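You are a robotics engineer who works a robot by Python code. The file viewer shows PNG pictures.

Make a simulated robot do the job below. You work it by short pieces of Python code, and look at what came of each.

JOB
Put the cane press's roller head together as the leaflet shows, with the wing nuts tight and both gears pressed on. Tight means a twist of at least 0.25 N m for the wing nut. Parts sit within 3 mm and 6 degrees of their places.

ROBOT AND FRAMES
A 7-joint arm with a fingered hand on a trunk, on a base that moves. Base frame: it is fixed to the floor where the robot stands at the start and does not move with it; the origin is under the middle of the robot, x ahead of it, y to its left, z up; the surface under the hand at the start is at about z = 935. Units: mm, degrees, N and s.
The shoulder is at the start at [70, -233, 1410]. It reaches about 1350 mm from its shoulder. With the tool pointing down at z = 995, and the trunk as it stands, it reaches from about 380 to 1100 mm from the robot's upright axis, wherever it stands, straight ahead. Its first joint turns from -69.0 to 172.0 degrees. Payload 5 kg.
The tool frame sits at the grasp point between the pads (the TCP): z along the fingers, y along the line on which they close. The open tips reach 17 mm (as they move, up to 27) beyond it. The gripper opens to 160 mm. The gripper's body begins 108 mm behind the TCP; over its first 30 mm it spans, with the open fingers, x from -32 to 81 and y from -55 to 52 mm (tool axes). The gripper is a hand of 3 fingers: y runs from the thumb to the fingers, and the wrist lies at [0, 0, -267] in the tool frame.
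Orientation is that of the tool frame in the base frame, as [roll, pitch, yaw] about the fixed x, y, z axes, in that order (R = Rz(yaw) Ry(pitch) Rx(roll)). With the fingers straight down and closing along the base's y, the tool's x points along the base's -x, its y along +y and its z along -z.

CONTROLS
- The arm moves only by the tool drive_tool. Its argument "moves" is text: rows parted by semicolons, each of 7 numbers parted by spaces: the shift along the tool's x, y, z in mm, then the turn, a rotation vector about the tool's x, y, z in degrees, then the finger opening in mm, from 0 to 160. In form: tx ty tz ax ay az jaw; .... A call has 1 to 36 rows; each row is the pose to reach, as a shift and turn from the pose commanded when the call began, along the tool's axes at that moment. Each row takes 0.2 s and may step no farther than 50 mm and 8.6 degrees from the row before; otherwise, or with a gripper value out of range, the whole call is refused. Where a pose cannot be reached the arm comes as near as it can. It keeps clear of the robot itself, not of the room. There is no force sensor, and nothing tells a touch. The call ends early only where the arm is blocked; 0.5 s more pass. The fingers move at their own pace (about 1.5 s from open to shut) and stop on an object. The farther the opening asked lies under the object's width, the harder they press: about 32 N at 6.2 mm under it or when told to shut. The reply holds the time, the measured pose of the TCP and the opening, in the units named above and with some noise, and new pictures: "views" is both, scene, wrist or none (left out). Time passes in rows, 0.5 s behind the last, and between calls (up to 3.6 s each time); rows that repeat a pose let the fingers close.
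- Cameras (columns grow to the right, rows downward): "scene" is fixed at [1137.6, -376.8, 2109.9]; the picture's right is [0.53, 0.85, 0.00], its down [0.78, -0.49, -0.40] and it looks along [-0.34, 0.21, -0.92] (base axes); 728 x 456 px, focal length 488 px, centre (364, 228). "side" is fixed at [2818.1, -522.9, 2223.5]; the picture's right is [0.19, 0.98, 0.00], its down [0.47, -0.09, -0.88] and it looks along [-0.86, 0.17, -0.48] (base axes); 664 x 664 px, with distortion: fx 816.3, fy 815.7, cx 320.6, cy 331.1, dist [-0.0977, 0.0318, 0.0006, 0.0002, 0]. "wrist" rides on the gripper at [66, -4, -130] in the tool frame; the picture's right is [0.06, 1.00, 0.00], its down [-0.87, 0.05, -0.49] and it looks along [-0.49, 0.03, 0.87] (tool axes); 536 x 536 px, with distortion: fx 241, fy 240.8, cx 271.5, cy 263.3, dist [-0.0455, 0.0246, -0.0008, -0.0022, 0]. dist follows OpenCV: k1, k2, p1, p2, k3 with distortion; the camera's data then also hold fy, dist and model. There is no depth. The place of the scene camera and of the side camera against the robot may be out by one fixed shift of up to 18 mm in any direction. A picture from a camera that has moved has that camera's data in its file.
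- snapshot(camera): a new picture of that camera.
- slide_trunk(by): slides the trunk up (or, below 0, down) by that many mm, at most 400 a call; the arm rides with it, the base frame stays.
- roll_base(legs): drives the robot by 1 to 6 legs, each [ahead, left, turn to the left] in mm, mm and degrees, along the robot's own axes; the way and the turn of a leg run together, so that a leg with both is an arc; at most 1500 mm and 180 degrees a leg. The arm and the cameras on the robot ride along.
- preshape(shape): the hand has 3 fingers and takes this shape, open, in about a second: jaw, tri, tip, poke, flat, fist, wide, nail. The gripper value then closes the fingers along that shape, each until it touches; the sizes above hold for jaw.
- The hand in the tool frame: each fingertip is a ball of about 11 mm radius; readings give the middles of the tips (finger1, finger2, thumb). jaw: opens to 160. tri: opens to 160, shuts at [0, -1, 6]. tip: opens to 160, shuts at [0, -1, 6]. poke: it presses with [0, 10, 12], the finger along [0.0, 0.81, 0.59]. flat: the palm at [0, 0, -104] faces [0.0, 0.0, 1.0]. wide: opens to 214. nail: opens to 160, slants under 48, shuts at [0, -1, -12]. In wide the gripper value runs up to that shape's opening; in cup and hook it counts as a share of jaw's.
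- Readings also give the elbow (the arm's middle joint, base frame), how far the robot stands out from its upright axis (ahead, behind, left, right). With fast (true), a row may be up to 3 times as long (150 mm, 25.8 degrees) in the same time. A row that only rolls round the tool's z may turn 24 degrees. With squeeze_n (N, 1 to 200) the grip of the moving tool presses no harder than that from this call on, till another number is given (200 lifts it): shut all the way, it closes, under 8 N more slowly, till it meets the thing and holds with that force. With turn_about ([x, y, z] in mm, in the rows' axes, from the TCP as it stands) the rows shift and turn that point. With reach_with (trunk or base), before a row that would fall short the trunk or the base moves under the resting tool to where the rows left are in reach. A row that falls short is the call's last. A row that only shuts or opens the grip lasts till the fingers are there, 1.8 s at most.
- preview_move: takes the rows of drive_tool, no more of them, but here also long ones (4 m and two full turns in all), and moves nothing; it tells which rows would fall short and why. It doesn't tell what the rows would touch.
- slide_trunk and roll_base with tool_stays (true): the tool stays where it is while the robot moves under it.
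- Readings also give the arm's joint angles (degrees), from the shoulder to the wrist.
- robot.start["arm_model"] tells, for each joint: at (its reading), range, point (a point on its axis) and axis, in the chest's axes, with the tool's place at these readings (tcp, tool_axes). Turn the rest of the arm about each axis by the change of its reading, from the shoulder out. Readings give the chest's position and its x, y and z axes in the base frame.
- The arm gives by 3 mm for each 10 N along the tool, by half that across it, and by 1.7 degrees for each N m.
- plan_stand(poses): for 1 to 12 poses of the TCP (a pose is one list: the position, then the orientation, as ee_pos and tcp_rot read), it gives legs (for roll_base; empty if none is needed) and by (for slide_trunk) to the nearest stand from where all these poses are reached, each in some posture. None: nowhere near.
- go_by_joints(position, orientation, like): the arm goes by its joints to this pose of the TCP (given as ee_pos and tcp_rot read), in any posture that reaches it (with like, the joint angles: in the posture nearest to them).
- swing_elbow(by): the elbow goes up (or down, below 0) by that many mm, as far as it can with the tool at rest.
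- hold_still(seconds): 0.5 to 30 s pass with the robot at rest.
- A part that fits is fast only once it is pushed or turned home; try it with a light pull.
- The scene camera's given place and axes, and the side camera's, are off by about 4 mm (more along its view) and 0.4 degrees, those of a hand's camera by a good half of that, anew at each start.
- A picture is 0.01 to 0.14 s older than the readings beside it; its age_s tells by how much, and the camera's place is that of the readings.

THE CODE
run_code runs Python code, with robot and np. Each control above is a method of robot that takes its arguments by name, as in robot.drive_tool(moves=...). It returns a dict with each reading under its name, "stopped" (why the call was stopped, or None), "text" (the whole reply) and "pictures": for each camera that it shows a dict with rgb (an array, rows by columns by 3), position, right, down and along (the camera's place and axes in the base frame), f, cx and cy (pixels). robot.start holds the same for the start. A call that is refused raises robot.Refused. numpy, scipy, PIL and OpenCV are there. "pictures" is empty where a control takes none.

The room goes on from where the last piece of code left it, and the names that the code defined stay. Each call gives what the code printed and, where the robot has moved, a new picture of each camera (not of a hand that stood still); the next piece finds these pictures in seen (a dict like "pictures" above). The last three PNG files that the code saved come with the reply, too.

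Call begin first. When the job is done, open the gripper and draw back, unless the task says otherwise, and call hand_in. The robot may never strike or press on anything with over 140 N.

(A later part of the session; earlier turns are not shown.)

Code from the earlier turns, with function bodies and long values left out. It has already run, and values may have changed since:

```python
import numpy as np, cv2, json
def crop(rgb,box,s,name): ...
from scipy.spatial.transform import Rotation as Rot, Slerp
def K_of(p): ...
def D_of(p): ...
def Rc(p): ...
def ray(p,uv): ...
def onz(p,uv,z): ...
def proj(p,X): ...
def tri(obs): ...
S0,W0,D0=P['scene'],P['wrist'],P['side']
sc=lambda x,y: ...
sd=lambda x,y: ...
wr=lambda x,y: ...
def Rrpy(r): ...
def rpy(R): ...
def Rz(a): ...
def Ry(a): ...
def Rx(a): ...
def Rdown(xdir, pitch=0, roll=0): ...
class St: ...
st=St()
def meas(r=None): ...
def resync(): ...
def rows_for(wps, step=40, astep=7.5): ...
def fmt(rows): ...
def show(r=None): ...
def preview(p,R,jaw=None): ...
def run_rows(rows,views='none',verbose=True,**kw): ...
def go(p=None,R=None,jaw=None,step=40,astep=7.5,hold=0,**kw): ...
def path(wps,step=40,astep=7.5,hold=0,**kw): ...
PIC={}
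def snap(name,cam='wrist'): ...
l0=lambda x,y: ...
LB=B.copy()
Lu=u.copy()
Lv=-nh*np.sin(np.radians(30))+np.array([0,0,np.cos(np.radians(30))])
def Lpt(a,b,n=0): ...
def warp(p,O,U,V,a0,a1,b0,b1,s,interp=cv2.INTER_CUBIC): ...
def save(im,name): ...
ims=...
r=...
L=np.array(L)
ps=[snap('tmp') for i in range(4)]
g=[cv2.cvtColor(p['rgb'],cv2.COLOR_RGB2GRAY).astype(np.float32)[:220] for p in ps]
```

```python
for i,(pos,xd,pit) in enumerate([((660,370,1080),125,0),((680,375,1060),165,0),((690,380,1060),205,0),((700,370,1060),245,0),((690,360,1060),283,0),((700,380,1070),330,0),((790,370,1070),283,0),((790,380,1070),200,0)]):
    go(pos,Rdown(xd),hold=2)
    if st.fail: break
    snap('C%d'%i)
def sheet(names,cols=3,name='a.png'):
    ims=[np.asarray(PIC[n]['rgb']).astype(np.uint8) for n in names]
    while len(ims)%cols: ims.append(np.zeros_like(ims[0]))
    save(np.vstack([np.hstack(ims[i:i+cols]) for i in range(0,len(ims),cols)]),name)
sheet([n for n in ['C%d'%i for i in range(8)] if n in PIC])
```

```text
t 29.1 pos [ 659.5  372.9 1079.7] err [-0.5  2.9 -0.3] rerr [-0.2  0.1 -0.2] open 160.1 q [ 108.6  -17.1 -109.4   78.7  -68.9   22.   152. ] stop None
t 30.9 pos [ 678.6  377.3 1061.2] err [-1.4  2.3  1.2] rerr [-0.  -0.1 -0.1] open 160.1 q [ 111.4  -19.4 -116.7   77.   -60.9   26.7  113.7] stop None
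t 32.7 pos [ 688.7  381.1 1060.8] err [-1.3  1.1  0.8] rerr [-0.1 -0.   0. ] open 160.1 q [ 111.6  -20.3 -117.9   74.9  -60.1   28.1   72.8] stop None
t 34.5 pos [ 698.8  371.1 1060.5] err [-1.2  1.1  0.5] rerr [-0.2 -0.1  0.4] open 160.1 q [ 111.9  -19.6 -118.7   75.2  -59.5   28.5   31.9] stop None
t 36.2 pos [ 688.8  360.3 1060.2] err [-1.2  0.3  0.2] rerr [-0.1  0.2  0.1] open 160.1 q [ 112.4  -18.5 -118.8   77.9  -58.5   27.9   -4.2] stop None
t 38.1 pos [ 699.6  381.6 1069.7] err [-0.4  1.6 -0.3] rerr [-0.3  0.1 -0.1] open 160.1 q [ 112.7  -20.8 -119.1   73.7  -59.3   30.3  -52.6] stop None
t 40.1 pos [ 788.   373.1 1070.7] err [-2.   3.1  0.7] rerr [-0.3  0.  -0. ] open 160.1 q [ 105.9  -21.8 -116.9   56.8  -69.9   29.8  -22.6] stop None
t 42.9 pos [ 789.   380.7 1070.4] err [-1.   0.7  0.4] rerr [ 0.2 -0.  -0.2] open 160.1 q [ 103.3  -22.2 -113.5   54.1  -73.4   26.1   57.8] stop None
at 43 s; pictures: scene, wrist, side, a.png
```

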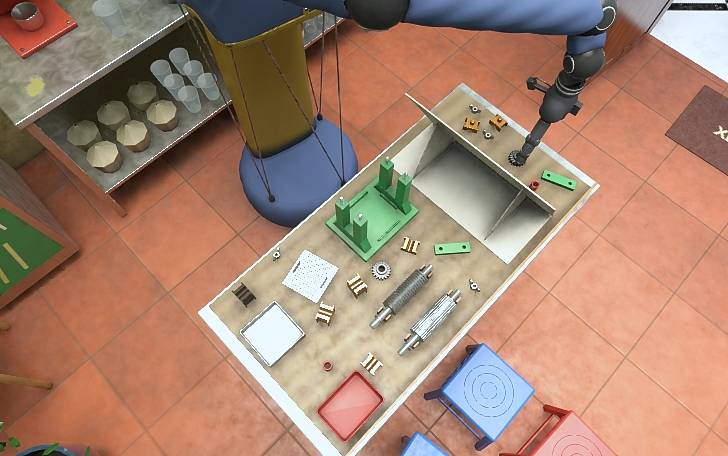

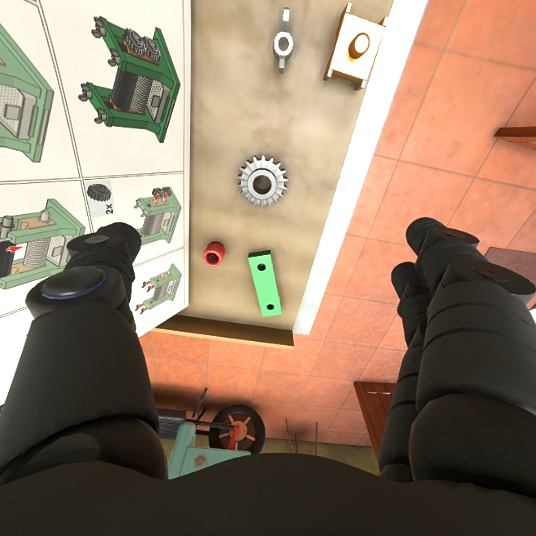

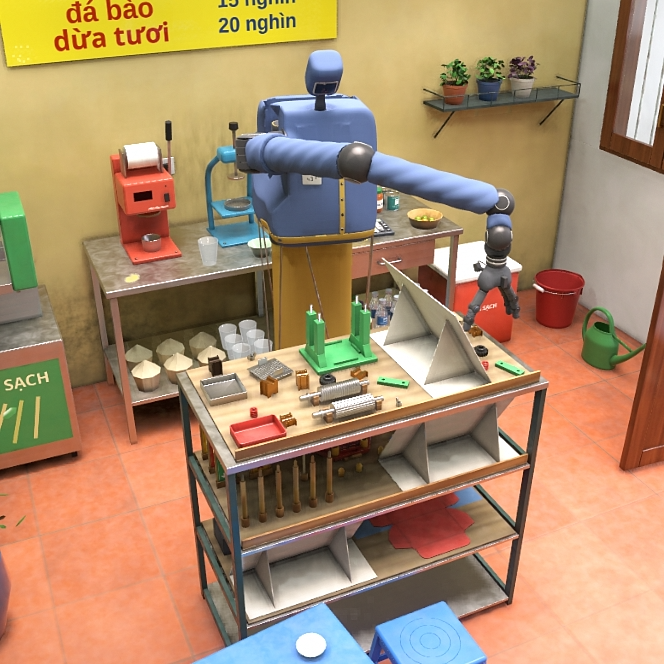

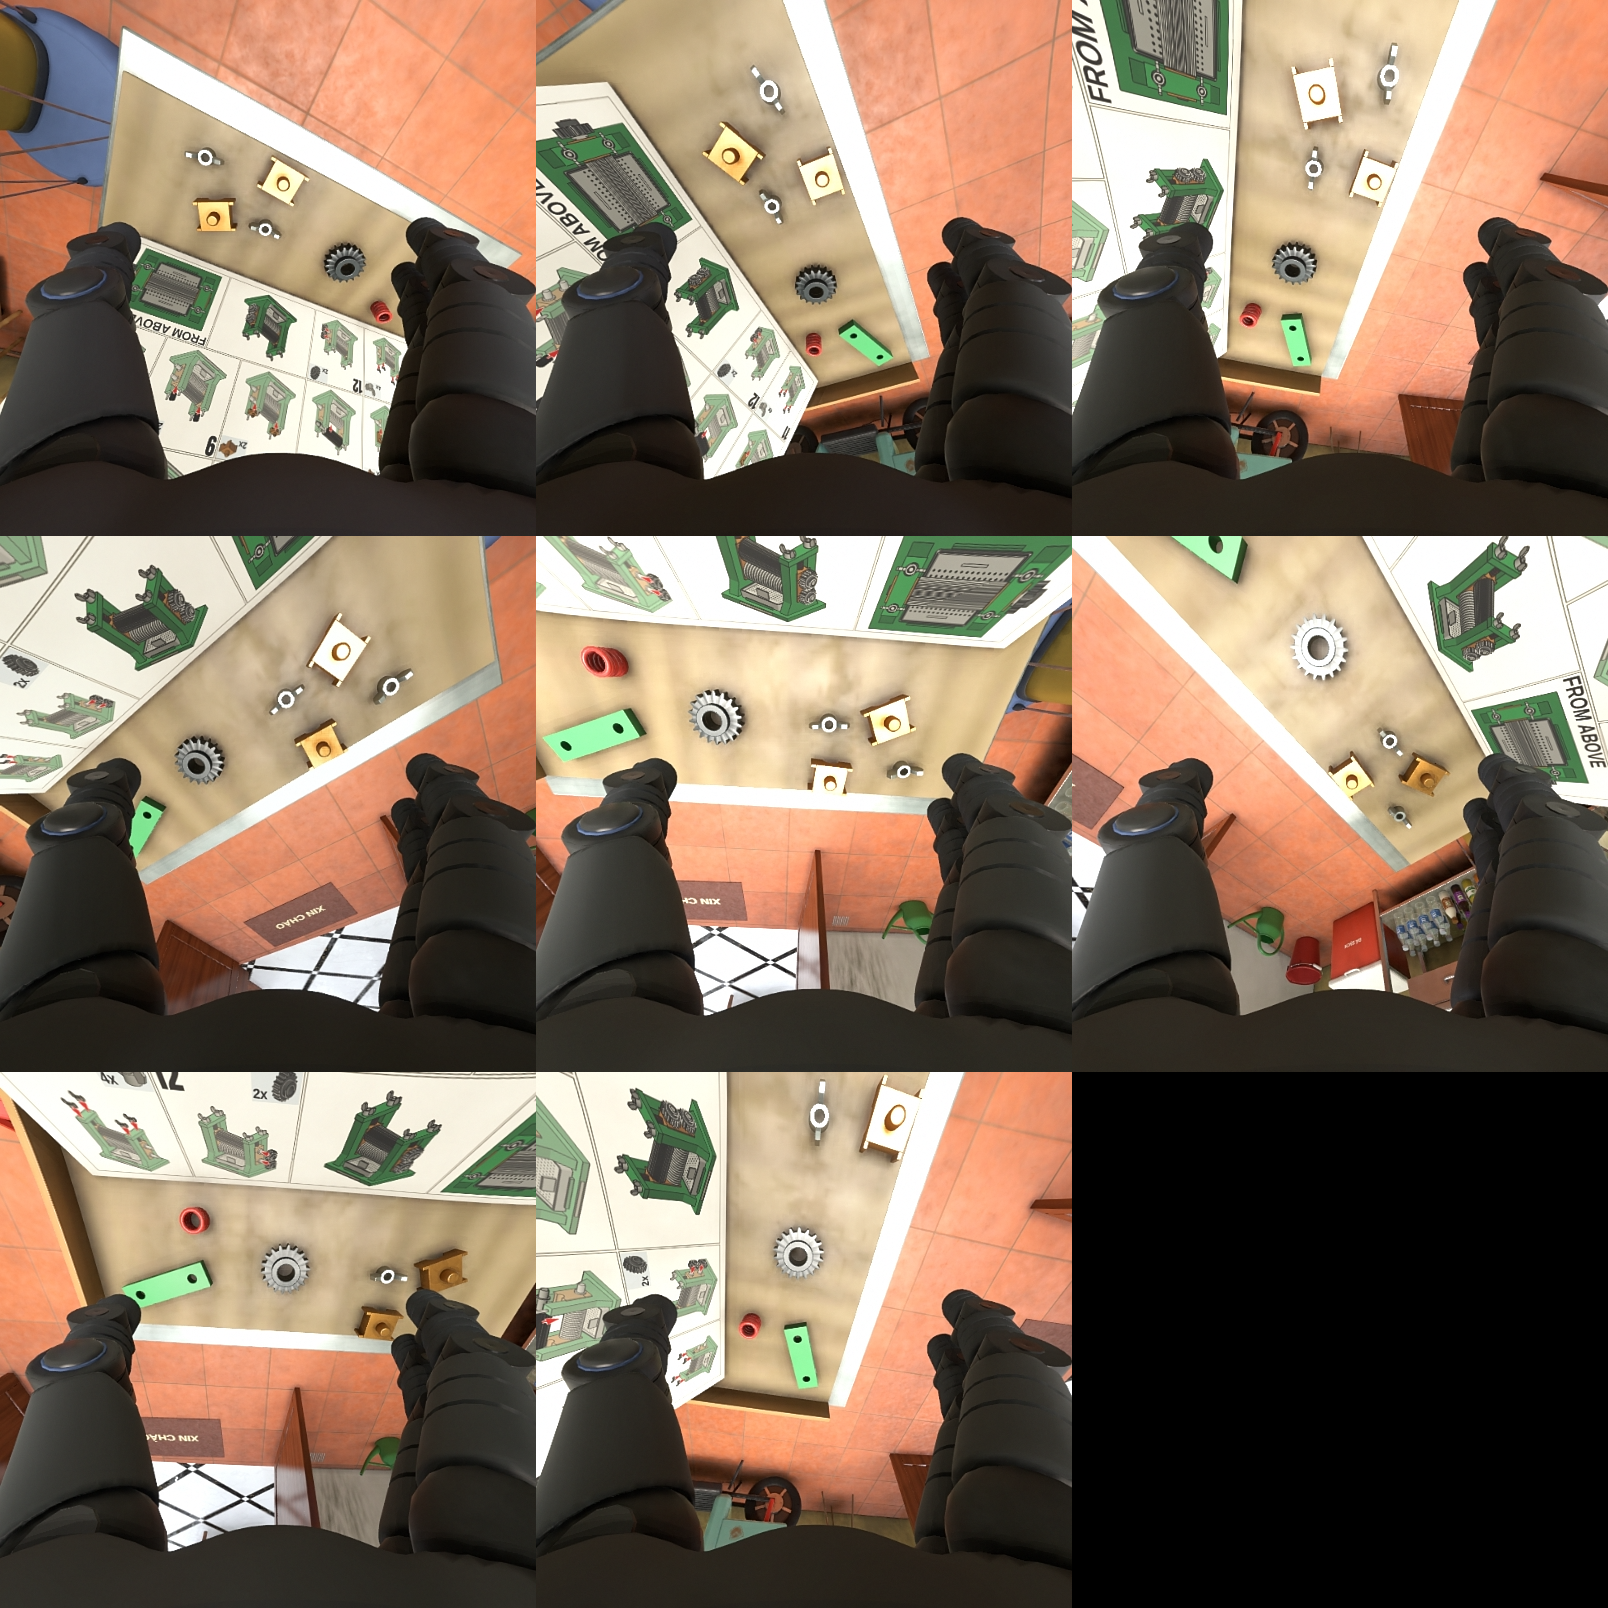

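```python
path([([720,380,1290],Rdown(193)),[720,-60,1290]])
for i,(pos,xd) in enumerate([((640,-70,1200),193),((850,-100,1160),193),((960,-100,1120),193),((960,-300,1120),193),((780,-320,1120),193),((680,-330,1140),240),((720,-200,1200),283)]):
    go(pos,Rdown(xd),hold=2)
    if st.fail: break
    snap('M%d'%i)
sheet([n for n in ['M%d'%i for i in range(8)] if n in PIC])
```

```text
t 47.2 pos [ 718.8  -61.1 1289.9] err [-1.2 -1.1 -0.1] rerr [ 0.1 -0.3  0. ] open 160.1 q [ 129.9   23.2 -117.   106.5  -70.5   31.6   67. ] stop None
t 49.1 pos [ 638.7  -69.  1199.5] err [-1.3  1.  -0.5] rerr [-0.1 -0.2 -0. ] open 160.1 q [ 125.6   26.6 -116.6  120.2  -66.3   22.2   77.8] stop None
t 51.2 pos [ 849.   -98.4 1158.7] err [-1.   1.6 -1.3] rerr [-0.1 -0.2  0.1] open 160.1 q [ 119.    19.7 -125.3   90.4  -65.1   26.5   55.2] stop None
t 52.5 pos [ 958.   -98.8 1120.8] err [-2.   1.2  0.8] rerr [-0.1 -0.2 -0. ] open 160.1 q [ 111.8   12.5 -127.2   69.2  -66.7   30.5   43.1] stop None
t 54.3 pos [ 958.3 -299.2 1122.6] err [-1.7  0.8  2.6] rerr [-0.1 -0.2  0.1] open 160.1 q [ 112.9   26.  -129.5   70.6  -68.9   28.3   29.8] stop None
t 56.2 pos [ 776.9 -317.9 1123.1] err [-3.1  2.1  3.1] rerr [-0.  -0.3 -0. ] open 160.1 q [ 119.8   41.9 -127.   102.7  -69.6   17.2   43.8] stop None
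t 58.3 pos [ 679.3 -329.5 1141.8] err [-0.7  0.5  1.8] rerr [ 0.  -0.4 -0.3] open 160.1 q [ 127.3   48.1 -130.2  117.3  -69.5   15.9    3.7] stop None
t 60.3 pos [ 717.  -200.6 1200.9] err [-3.  -0.6  0.9] rerr [-0.1  0.2  0.1] open 160.1 q [ 128.7   33.9 -126.7  112.   -66.7   24.1  -30.4] stop None
at 60 s; pictures: scene, wrist, side, a.png
```

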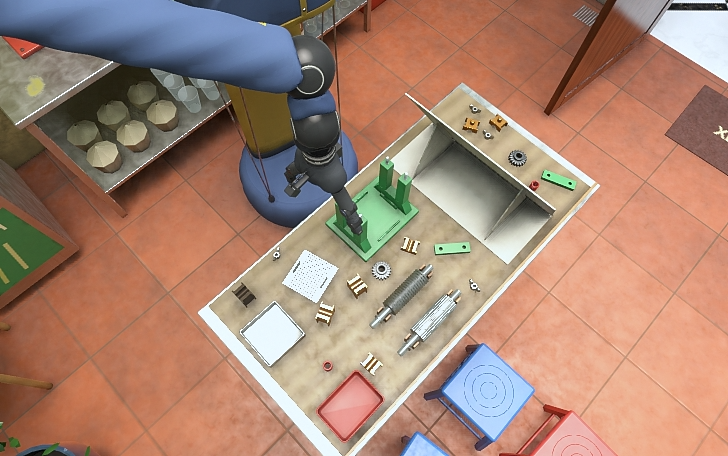

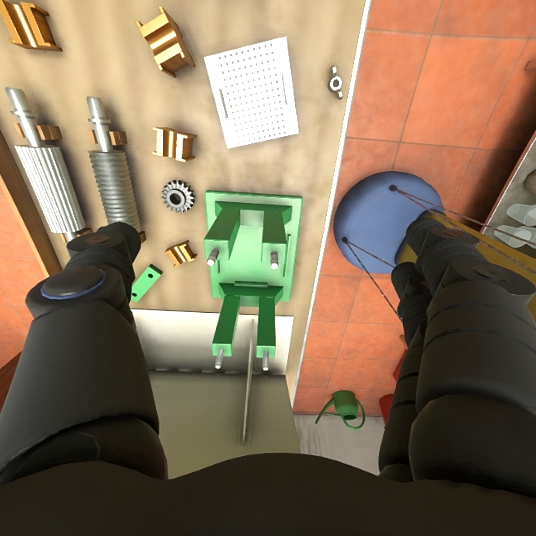

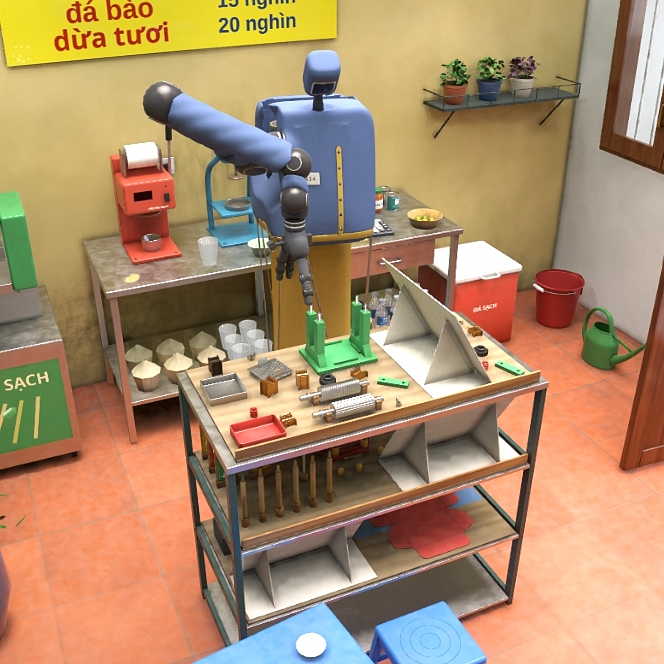

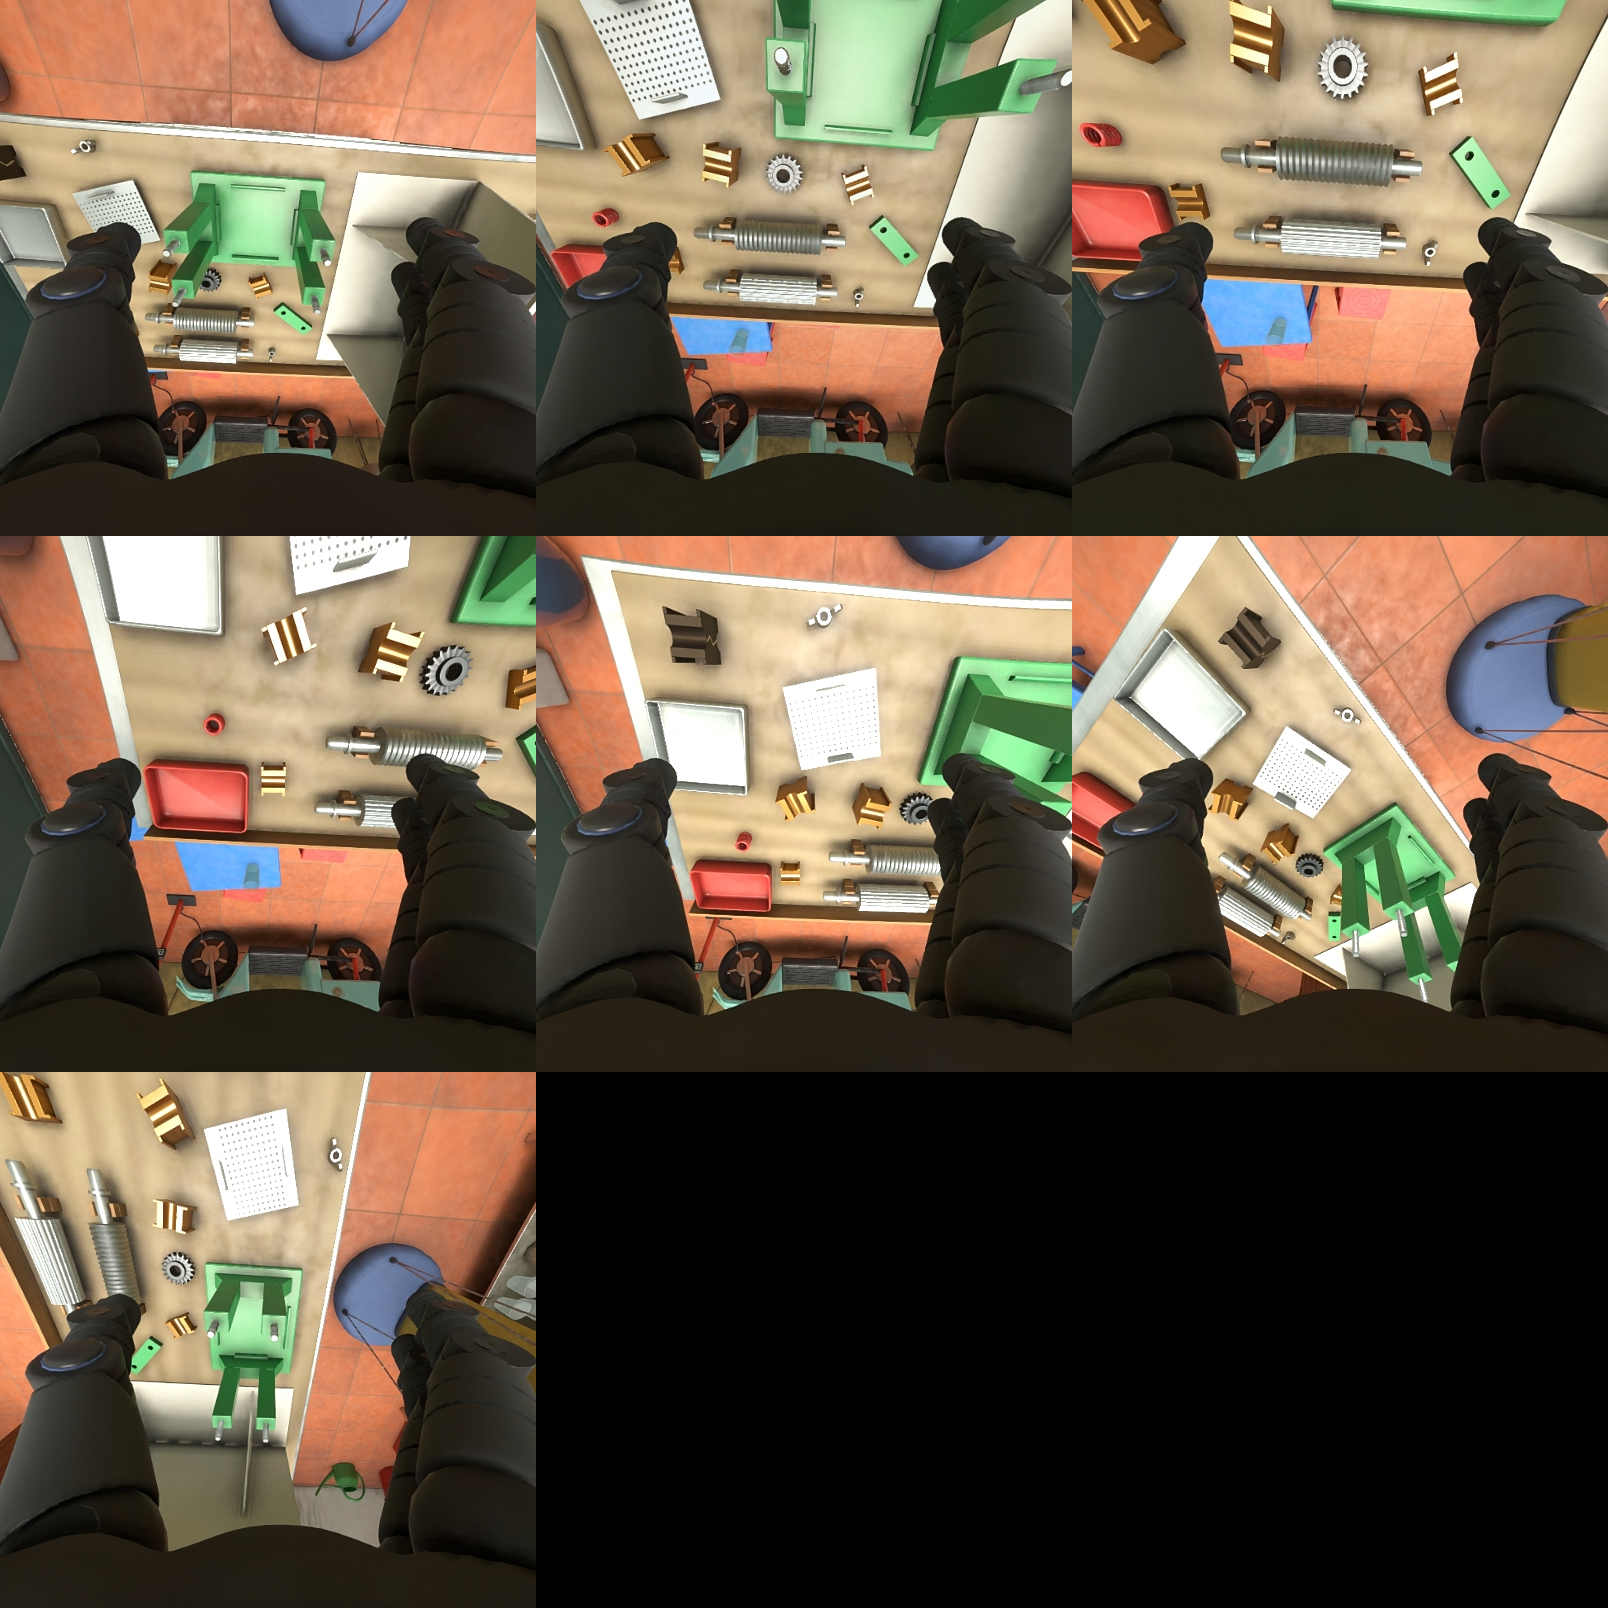

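```python
from scipy.optimize import least_squares
W0['ee']=meas(robot.start);PIC['W0']=W0
# nominal mount
Ts=[];Rs=[]
for n,p in PIC.items():
    if 'ee' in p and p['f']<300:
        pe,Re=p['ee'];Ts.append(Re.T@(p['position']-pe));Rs.append(Re.T@Rc(p))
T0=np.mean(Ts,0);R0=Rot.from_matrix(np.array(Rs)).mean().as_matrix();print(np.round(T0*100),np.round(np.std(Ts,0)*100));print(R0*1000)
# hand mask (jaw open)
stack=np.array([PIC[n]['rgb'] for n in PIC if n[0] in 'LCM']).astype(np.float32).max(-1)
hm=(np.percentile(stack,80,axis=0)<140).astype(np.uint8);hm=cv2.morphologyEx(hm,cv2.MORPH_CLOSE,np.ones((15,15)));hm=cv2.dilate(hm,np.ones((9,9)))
names=[n for n in PIC if n[0] in 'LC']
s=2.0
def rect(n):
    p=PIC[n];im=warp(p,LB,Lu,Lv,0,420,0,300,s)
    q=dict(p);q['rgb']=np.dstack([255*(1-hm)]*3);m=warp(q,LB,Lu,Lv,0,420,0,300,s,cv2.INTER_NEAREST)[...,0]>0
    return cv2.cvtColor(im,cv2.COLOR_RGB2GRAY).astype(np.float32),m
RE={n:rect(n) for n in names}
def res_at(n,X):
    p=PIC[n];a=proj(p,[X,X+Lu,X+Lv]);return np.linalg.svd(np.array([a[1]-a[0],a[2]-a[0]]))[1][1]
tracks=[];h=22;sr=14
for b in np.arange(22,270,16):
  for a in np.arange(22,400,16):
    X=Lpt(a,b);cx=int(a*s);cy=int((300-b)*s)
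    vs=[n for n in names if RE[n][1][cy-h-sr:cy+h+sr+1,cx-h-sr:cx+h+sr+1].all() and cy-h-sr>=0 and cy+h+sr<600 and cx+h+sr<840 and res_at(n,X)>0.45]
    if len(vs)<3: continue
    ref=max(vs,key=lambda n:res_at(n,X));T=cv2.GaussianBlur(RE[ref][0],(0,0),1.5)[cy-h:cy+h+1,cx-h:cx+h+1]
    gx,gy=np.gradient(T);ev=np.linalg.eigvalsh(np.array([[(gx*gx).mean(),(gx*gy).mean()],[(gx*gy).mean(),(gy*gy).mean()]]))
    if ev[0]<15: continue
    ob=[]
    for n in vs:
        I=cv2.GaussianBlur(RE[n][0][cy-h-sr:cy+h+sr+1,cx-h-sr:cx+h+sr+1],(0,0),1.2)
        c=cv2.matchTemplate(I,T,cv2.TM_CCOEFF_NORMED);_,mx,_,(x,y)=cv2.minMaxLoc(c)
        if mx<0.9 or x in(0,2*sr) or y in(0,2*sr): continue
        dx=.5*(c[y,x-1]-c[y,x+1])/(c[y,x-1]-2*c[y,x]+c[y,x+1]);dy=.5*(c[y-1,x]-c[y+1,x])/(c[y-1,x]-2*c[y,x]+c[y+1,x])
        ob.append((n,proj(PIC[n],Lpt(a+(x+dx-sr)/s,b-(y+dy-sr)/s))[0]))
    if len(ob)>=3: tracks.append(ob)
print(len(tracks),sum(len(t) for t in tracks))
from collections import Counter
print(Counter(n for t in tracks for n,_ in t))
```

```text
[  6601.   -437. -13022.] [ 92. 107.  87.]
[[  62.3 -869.5 -490. ]
 [ 998.1   54.3   30.4]
 [   0.2 -490.9  871.2]]
174 1193
Counter({'L0': 123, 'La130': 107, 'L1': 94, 'La210': 93, 'La290': 90, 'La60': 80, 'La350': 73, 'C0': 63, 'Lb130': 50, 'Lb85': 49, 'Lb355': 49, 'Lb290': 46, 'Lb210': 44, 'C1': 37, 'Lc150': 32, 'C6': 31, 'Lc320': 28, 'Lc230': 25, 'C7': 24, 'C3': 20, 'C4': 15, 'C5': 14, 'C2': 6})
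at 60 s; pictures: none, as the robot has not moved
```

```python
print(robot.snapshot(camera='wrist').keys())
for n,p in PIC.items():
    pe,Re=p['ee'];print(n,np.round(Re.T@(p['position']-pe),1),np.round(np.degrees(Rot.from_matrix(R0.T@Re.T@Rc(p)).as_rotvec()),2),p['age_s'])
```

```text
dict_keys(['stopped', 'text', 'taken', 'pictures'])
L0 [  66.3   -3.9 -129.7] [ 0.   0.  -0.1] 0.039
L1 [  65.5   -3.8 -130.9] [-0.  0. -0.] 0.034
La130 [  66.4   -4.1 -130.3] [0.1 0.  0. ] 0.052
La60 [  64.5   -5.  -130. ] [-0.1  0.1  0.2] 0.052
La210 [  65.    -4.4 -130. ] [ 0.  -0.1 -0.1] 0.037
La290 [  67.    -4.8 -131.1] [-0.  -0.1  0.1] 0.038
La350 [  64.9   -4.1 -130.5] [-0.   0.1  0. ] 0.039
Lb355 [  65.1   -5.9 -129.6] [ 0.1 -0.1  0. ] 0.04
Lb290 [  66.3   -5.7 -129.4] [-0.  0. -0.] 0.04
Lb210 [  67.1   -6.  -131.1] [-0.  -0.1 -0. ] 0.025
Lb130 [  66.    -5.7 -127.9] [ 0.1 -0.1 -0.1] 0.042
Lb85 [  64.7   -3.4 -129.6] [-0.  -0.1 -0.1] 0.027
Lc150 [  66.8   -5.2 -129.2] [ 0.  -0.   0.1] 0.028
Lc230 [  65.5   -4.4 -130.9] [ 0.1 -0.1  0.1] 0.045
Lc320 [  67.    -6.2 -131.2] [-0.  0.  0.] 0.046
tmp [  64.8   -5.  -130. ] [-0.1  0.1  0.1] 0.03
C0 [  64.8   -5.  -130. ] [-0.1  0.1  0.1] 0.051
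C1 [  65.7   -4.7 -129.6] [ 0.   0.  -0.1] 0.052
C2 [  66.2   -4.5 -129.9] [-0.1  0.1  0.1] 0.053
C3 [  67.1   -3.7 -131. ] [-0.   0.1  0. ] 0.038
C4 [  64.4   -2.  -129.7] [ 0.1 -0.   0. ] 0.056
C5 [  64.8   -2.8 -130.5] [-0.1  0.1 -0. ] 0.024
C6 [  67.3   -3.6 -130.7] [-0.1  0.1  0.1] 0.042
C7 [  67.3   -3.9 -129.9] [-0.  -0.2 -0.1] 0.027
M0 [  67.    -4.3 -131.3] [0.1 0.  0. ] 0.032
M1 [  67.    -4.2 -131.3] [ 0.1  0.  -0. ] 0.05
M2 [  66.3   -3.4 -132.3] [0. 0. 0.] 0.034
M3 [  65.7   -4.5 -131. ] [-0.1  0.   0. ] 0.035
M4 [  66.6   -5.9 -128.7] [ 0.1  0.1 -0. ] 0.053
M5 [  66.8   -1.6 -129.9] [ 0.   0.1 -0.1] 0.038
M6 [  65.5   -4.3 -129.5] [0. 0. 0.] 0.04
W0 [  66.9   -3.6 -130.3] [-0.1 -0.1 -0. ] 0.053
at 60 s; pictures: none, as the robot has not moved
```

```python
vn=sorted({n for t in tracks for n,_ in t}-{'C2'});vi={n:i for i,n in enumerate(vn)}
ov=[];ot=[];ou=[]
for j,t in enumerate(tracks):
    for n,uv in t:
        if n in vi: ov.append(vi[n]);ot.append(j);ou.append(uv)
ov=np.array(ov);ot=np.array(ot);ou=np.array(ou)
on=cv2.undistortPointsIter(ou.reshape(-1,1,2),K_of(W0),D_of(W0),None,None,(3,50,1e-10)).reshape(-1,2)
od=np.c_[on,np.ones(len(on))]
def resid(Pw,Rw):
    d=np.einsum('nij,nj->ni',Rw[ov],od);d/=np.linalg.norm(d,axis=1)[:,None];o=Pw[ov]
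    M=np.eye(3)-d[:,:,None]*d[:,None,:];A_=np.zeros((len(tracks),3,3));b_=np.zeros((len(tracks),3))
    np.add.at(A_,ot,M);np.add.at(b_,ot,np.einsum('nij,nj->ni',M,o))
    X=np.linalg.solve(A_+1e-9*np.eye(3),b_[...,None])[...,0]
    c=np.einsum('nji,nj->ni',Rw[ov],X[ot]-o);return (c[:,:2]/c[:,2:]-on)*241,X
Pc=np.array([PIC[n]['position'] for n in vn]);Rcm=np.array([Rc(PIC[n]) for n in vn])
Pe=np.array([PIC[n]['ee'][0]+PIC[n]['ee'][1]@T0 for n in vn]);Ree=np.array([PIC[n]['ee'][1]@R0 for n in vn])
for nm,(PP,RR) in dict(cam=(Pc,Rcm),ee=(Pe,Ree),avg=((Pc+Pe)/2,np.array([Rot.from_matrix([a,b]).mean().as_matrix() for a,b in zip(Rcm,Ree)]))).items():
    def f(x):
        t=R0.T@np.array([x[0],x[1],0]);dR=Rot.from_rotvec(np.radians(x[2:5])).as_matrix()
        return resid(PP+RR@t,RR@dR)[0].ravel()
    s_=least_squares(f,np.zeros(5),loss='soft_l1',f_scale=.3)
    print(nm,np.round(s_.x*100),'rms0 %.3f rms %.3f med %.3f'%(f(np.zeros(5)).std(),s_.fun.std(),np.median(np.abs(s_.fun))))
# free poses
def f(x):
    x=x.reshape(-1,6);return np.r_[resid(Pc+x[:,:3],Rcm@Rot.from_rotvec(np.radians(x[:,3:])).as_matrix())[0].ravel(),(x*[.02,.02,.02,.1,.1,.1]).ravel()]
s_=least_squares(f,np.zeros(6*len(vn)),loss='soft_l1',f_scale=.3);print('free',s_.fun[:2*len(on)].std(),np.median(np.abs(s_.fun[:2*len(on)])))
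x=s_.x.reshape(-1,6)
for n,a,b in zip(vn,x,Pe-Pc): print(n,np.round(a[:3],1),np.round(a[3:]*10,1),'ee-cam',b)
```

```text
cam [-209.  -21.   -3.   -8.   12.] rms0 1.299 rms 0.684 med 0.451
ee [-163. -145.  -12.   30.    9.] rms0 1.324 rms 0.640 med 0.339
avg [-177.  -66.   -9.    6.   12.] rms0 1.213 rms 0.473 med 0.303
free 0.06302218624759111 0.03282450041851109
C0 [-0.6  0.6 -0. ] [-0.1 -0.9 -0.2] ee-cam [-0.2  1.4  0.2]
C1 [-0.2 -0.6 -0.1] [-1.3  0.4  0.7] ee-cam [-0.2  0.4  0.6]
C3 [ 0.6  2.5 -0.4] [-1.5  0.1  1.3] ee-cam [ 1.1  0.8 -0.7]
C4 [1.2 1.7 0.1] [-2.   0.1  1.1] ee-cam [ 2.7 -1.   0.5]
C5 [-1.3  1.6 -0.6] [-2.1 -0.8  1.1] ee-cam [ 1.8  0.8 -0.3]
C6 [-0.6  2.6 -0.3] [-2.2 -0.6 -0.1] ee-cam [ 0.5  1.5 -0.4]
C7 [1.4 1.7 0.5] [-1.6  1.2  0.3] ee-cam [1.3 0.  0.3]
L0 [ 0.9 -0.5  0.7] [-0.8 -0.9  1.2] ee-cam [-0.4 -0.4  0.5]
L1 [-1.1 -1.1 -0.3] [-0.2 -0.4 -0. ] ee-cam [-0.7  0.3 -0.7]
La130 [ 0.  -0.8 -0.3] [-1.2 -0.3  0.2] ee-cam [-0.1 -0.4 -0.1]
La210 [-0.4 -1.   0.8] [-1.3  0.6  0.2] ee-cam [-0.2  1.   0.2]
La290 [ 0.3 -2.   0.2] [-1.   0.3 -0.4] ee-cam [ 0.8 -0.7 -0.9]
La350 [-1.6 -0.2 -0.2] [-0.8 -0.5 -0.1] ee-cam [-0.7  0.9 -0.3]
La60 [0.7 0.6 0.4] [-0.4 -1.7 -0.4] ee-cam [0.3 1.6 0.3]
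Lb130 [-0.2 -0.5  0.1] [-1.2 -0.5  0.3] ee-cam [1.3 0.4 2.4]
Lb210 [ 0.8 -1.3 -0.5] [-0.3 -0.1 -0.5] ee-cam [ 1.8 -0.6 -0.8]
Lb290 [ 0.7 -0.7  0.3] [-0.9 -0.8 -0.5] ee-cam [1.4 0.2 0.8]
Lb355 [ 0.2 -0.3  0.4] [-1.   0.2 -0.3] ee-cam [0.9 1.5 0.6]
Lb85 [-0.7  0.4  0.1] [-0.7  0.2  0.3] ee-cam [-1.2  1.   0.7]
Lc150 [0.6 0.2 0.9] [-0.3 -0.4 -0.1] ee-cam [ 1.  -0.5  1.1]
Lc230 [-1.5 -0.9 -0.5] [0.3 1.2 0.2] ee-cam [-0.   0.5 -0.6]
Lc320 [ 0.9 -1.7 -1.3] [-0.4 -0.4 -1.2] ee-cam [ 2.1 -0.1 -1. ]
at 60 s; pictures: none, as the robot has not moved
```

```python
def ravg(a,b): return Rot.from_matrix([a,b]).mean().as_matrix()
T0=np.array([66.,-4.2,-130.2])
Pe=np.array([PIC[n]['ee'][0]+PIC[n]['ee'][1]@T0 for n in vn])
Pa=(Pc+Pe)/2;Ra=np.array([ravg(a,b) for a,b in zip(Rcm,Ree)])
def f(z):
    h_=z[:5];x=z[5:].reshape(-1,6)
    t=R0.T@np.array([h_[0],h_[1],0]);dR=Rot.from_rotvec(np.radians(h_[2:5])).as_matrix()
    RR=Ra@Rot.from_rotvec(np.radians(x[:,3:])).as_matrix()
    return np.r_[resid(Pa+x[:,:3]+RR@t,RR@dR)[0].ravel()/0.12,(x/[.45,.45,.45,.05,.05,.05]).ravel(),h_/[2,2,.2,.2,.2]]
s_=least_squares(f,np.zeros(5+6*len(vn)));C=np.linalg.inv(s_.jac.T@s_.jac)
np.set_printoptions(precision=2)
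print(s_.x[:5],np.sqrt(np.diag(C))[:5]);print(s_.x[5:].reshape(-1,6).std(0))
HE=s_.x[:5].copy()
```

```text
[-1.52 -0.09 -0.15 -0.09  0.13] [0.15 0.14 0.02 0.03 0.05]
[0.47 0.42 0.37 0.02 0.03 0.04]
at 60 s; pictures: none, as the robot has not moved
```

```python
HEz=0.
def cal(p):
    if 'raw' not in p: p['raw']=(np.array(p['position']),Rc(p))
    pc,rc=p['raw'];pe,Re=p['ee']
    Pa_=(pc+pe+Re@T0)/2;Ra_=ravg(rc,Re@R0)
    Rt=Ra_@R0.T;p['tool']=(Pa_-Rt@T0,Rt)
    setpose(p,*p['tool']);return p
def mount(): return T0+np.array([HE[0],HE[1],HEz]),R0@Rot.from_rotvec(np.radians(HE[2:5])).as_matrix()
def setpose(p,pt,Rt):
    t,r=mount();p['position']=pt+Rt@t;RR=Rt@r;p['right'],p['down'],p['along']=RR.T;p['tool']=(pt,Rt)
def snap(name,cam='wrist'):
    r=robot.snapshot(camera=cam); p=r['pictures'][cam]; p['ee']=meas(); p['cmd']=(st.p.copy(),st.R.copy());p['open']=st.last['opening'];p['tips']=np.array(st.last['fingertips']); PIC[name]=p
    if cam=='wrist': cal(p)
    return p
for n,p in PIC.items(): cal(p)
views=[((745,-200,1160),283,0),((700,-150,1165),283,0),((740,-290,1120),283,-30),((700,-70,1165),330,0),((700,-65,1165),373,0),((690,-65,1165),240,0),((690,-65,1165),193,0),((590,-90,1130),193,-25),((690,-65,1165),150,0),((690,-70,1165),120,0)]
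for i,(pos,xd,pit) in enumerate(views):
    R=Rdown(xd,pit)
    if i in(3,):go([720,-200,1180],Rdown(283),verbose=False)
    if i==7: go([600,-88,1170],verbose=False)
    if i==8: go([600,-88,1175],Rdown(193),verbose=False)
    go(pos,R,hold=1)
    if st.fail: break
    snap('F%d'%i)
sheet([n for n in ['F%d'%i for i in range(10)] if n in PIC],4)
```

```text
t 61.5 pos [ 743.8 -198.3 1161.5] err [-1.2  1.7  1.5] rerr [-0.15 -0.24  0.1 ] open 160.1 q [ 125.    32.6 -127.9  108.9  -64.5   21.6  -31.7] stop None
t 62.7 pos [ 697.  -147.2 1165.6] err [-3.   2.8  0.6] rerr [-0.05 -0.22  0.1 ] open 160.1 q [ 125.3   30.6 -124.7  114.8  -64.1   20.6  -23.4] stop None
t 64.2 pos [ 737.7 -288.3 1122.4] err [-2.3  1.7  2.4] rerr [-0.12 -0.38  0.  ] open 160.1 q [ 116.1   54.1 -124.7  102.7  -54.6   35.5  -49.5] stop None
t 68.8 pos [ 697.6  -69.7 1167.6] err [-2.4  0.3  2.6] rerr [ 0.  -0.  -0.2] open 160.1 q [ 123.6   23.8 -121.5  112.6  -63.2   21.6  -64.5] stop None
t 70.4 pos [ 698.1  -63.1 1166.3] err [-1.9  1.9  1.3] rerr [-0.  -0.   0.3] open 160.1 q [ 126.3   21.6 -125.6  112.7  -58.5   23.  -106.4] stop None
t 74.3 pos [ 688.   -62.9 1167.6] err [-2.   2.1  2.6] rerr [ 0.31 -0.06 -0.2 ] open 160.1 q [ 118.3   26.2 -113.4  113.2  -70.5   18.9   25.3] stop None
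t 76.1 pos [ 686.6  -63.7 1166.7] err [-3.4  1.3  1.7] rerr [-0.1  -0.02 -0.2 ] open 160.1 q [ 118.    25.9 -113.2  113.   -71.    18.8   72.2] stop None
t 78.4 pos [ 588.3  -88.1 1131.6] err [-1.7  1.9  1.6] rerr [-0.15 -0.14 -0.18] open 160.1 q [ 117.7   31.4 -113.9  142.2  -68.9  -17.4   94.7] stop None
t 81.5 pos [ 687.9  -64.5 1166.7] err [-2.1  0.5  1.7] rerr [-0.27 -0.07 -0.2 ] open 160.1 q [ 119.3   25.6 -115.   113.3  -69.4   19.1  115.7] stop None
t 82.6 pos [ 689.2  -69.  1166.6] err [-0.8  1.   1.6] rerr [-0.01  0.22 -0.1 ] open 160.1 q [ 117.4   26.8 -112.5  113.   -71.9   18.6  144.4] stop None
at 83 s; pictures: scene, wrist, side
```

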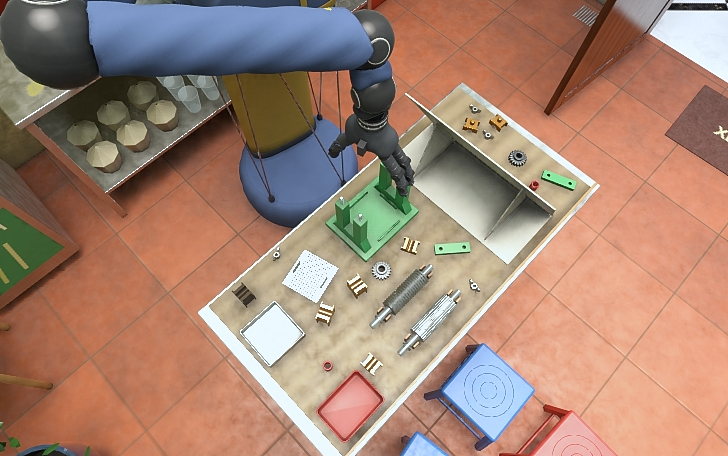

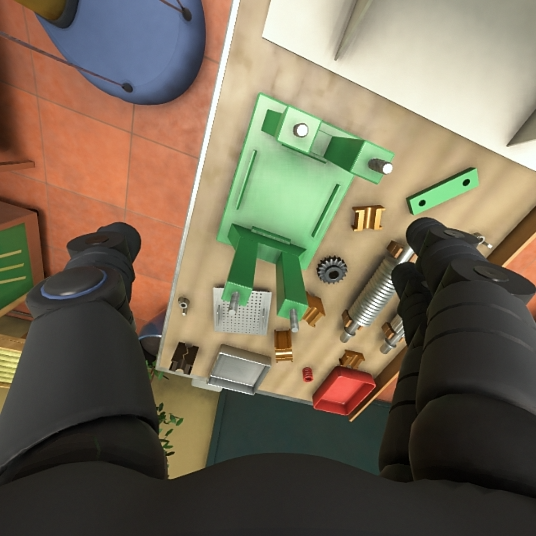

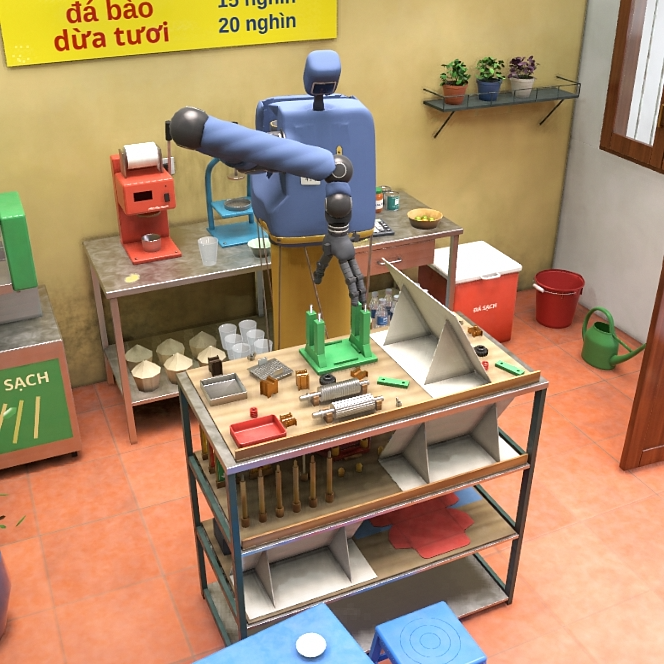

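```python
sheet(['F0','F1','F2','F3','F4','F5','F6','F7','F8'],3,'a.png')
crop(PIC['F7']['rgb'],(120,60,420,360),4,'b.png')
crop(PIC['F2']['rgb'],(120,60,420,360),4,'c.png')
```

```text
at 83 s; pictures: a.png, b.png, c.png
```

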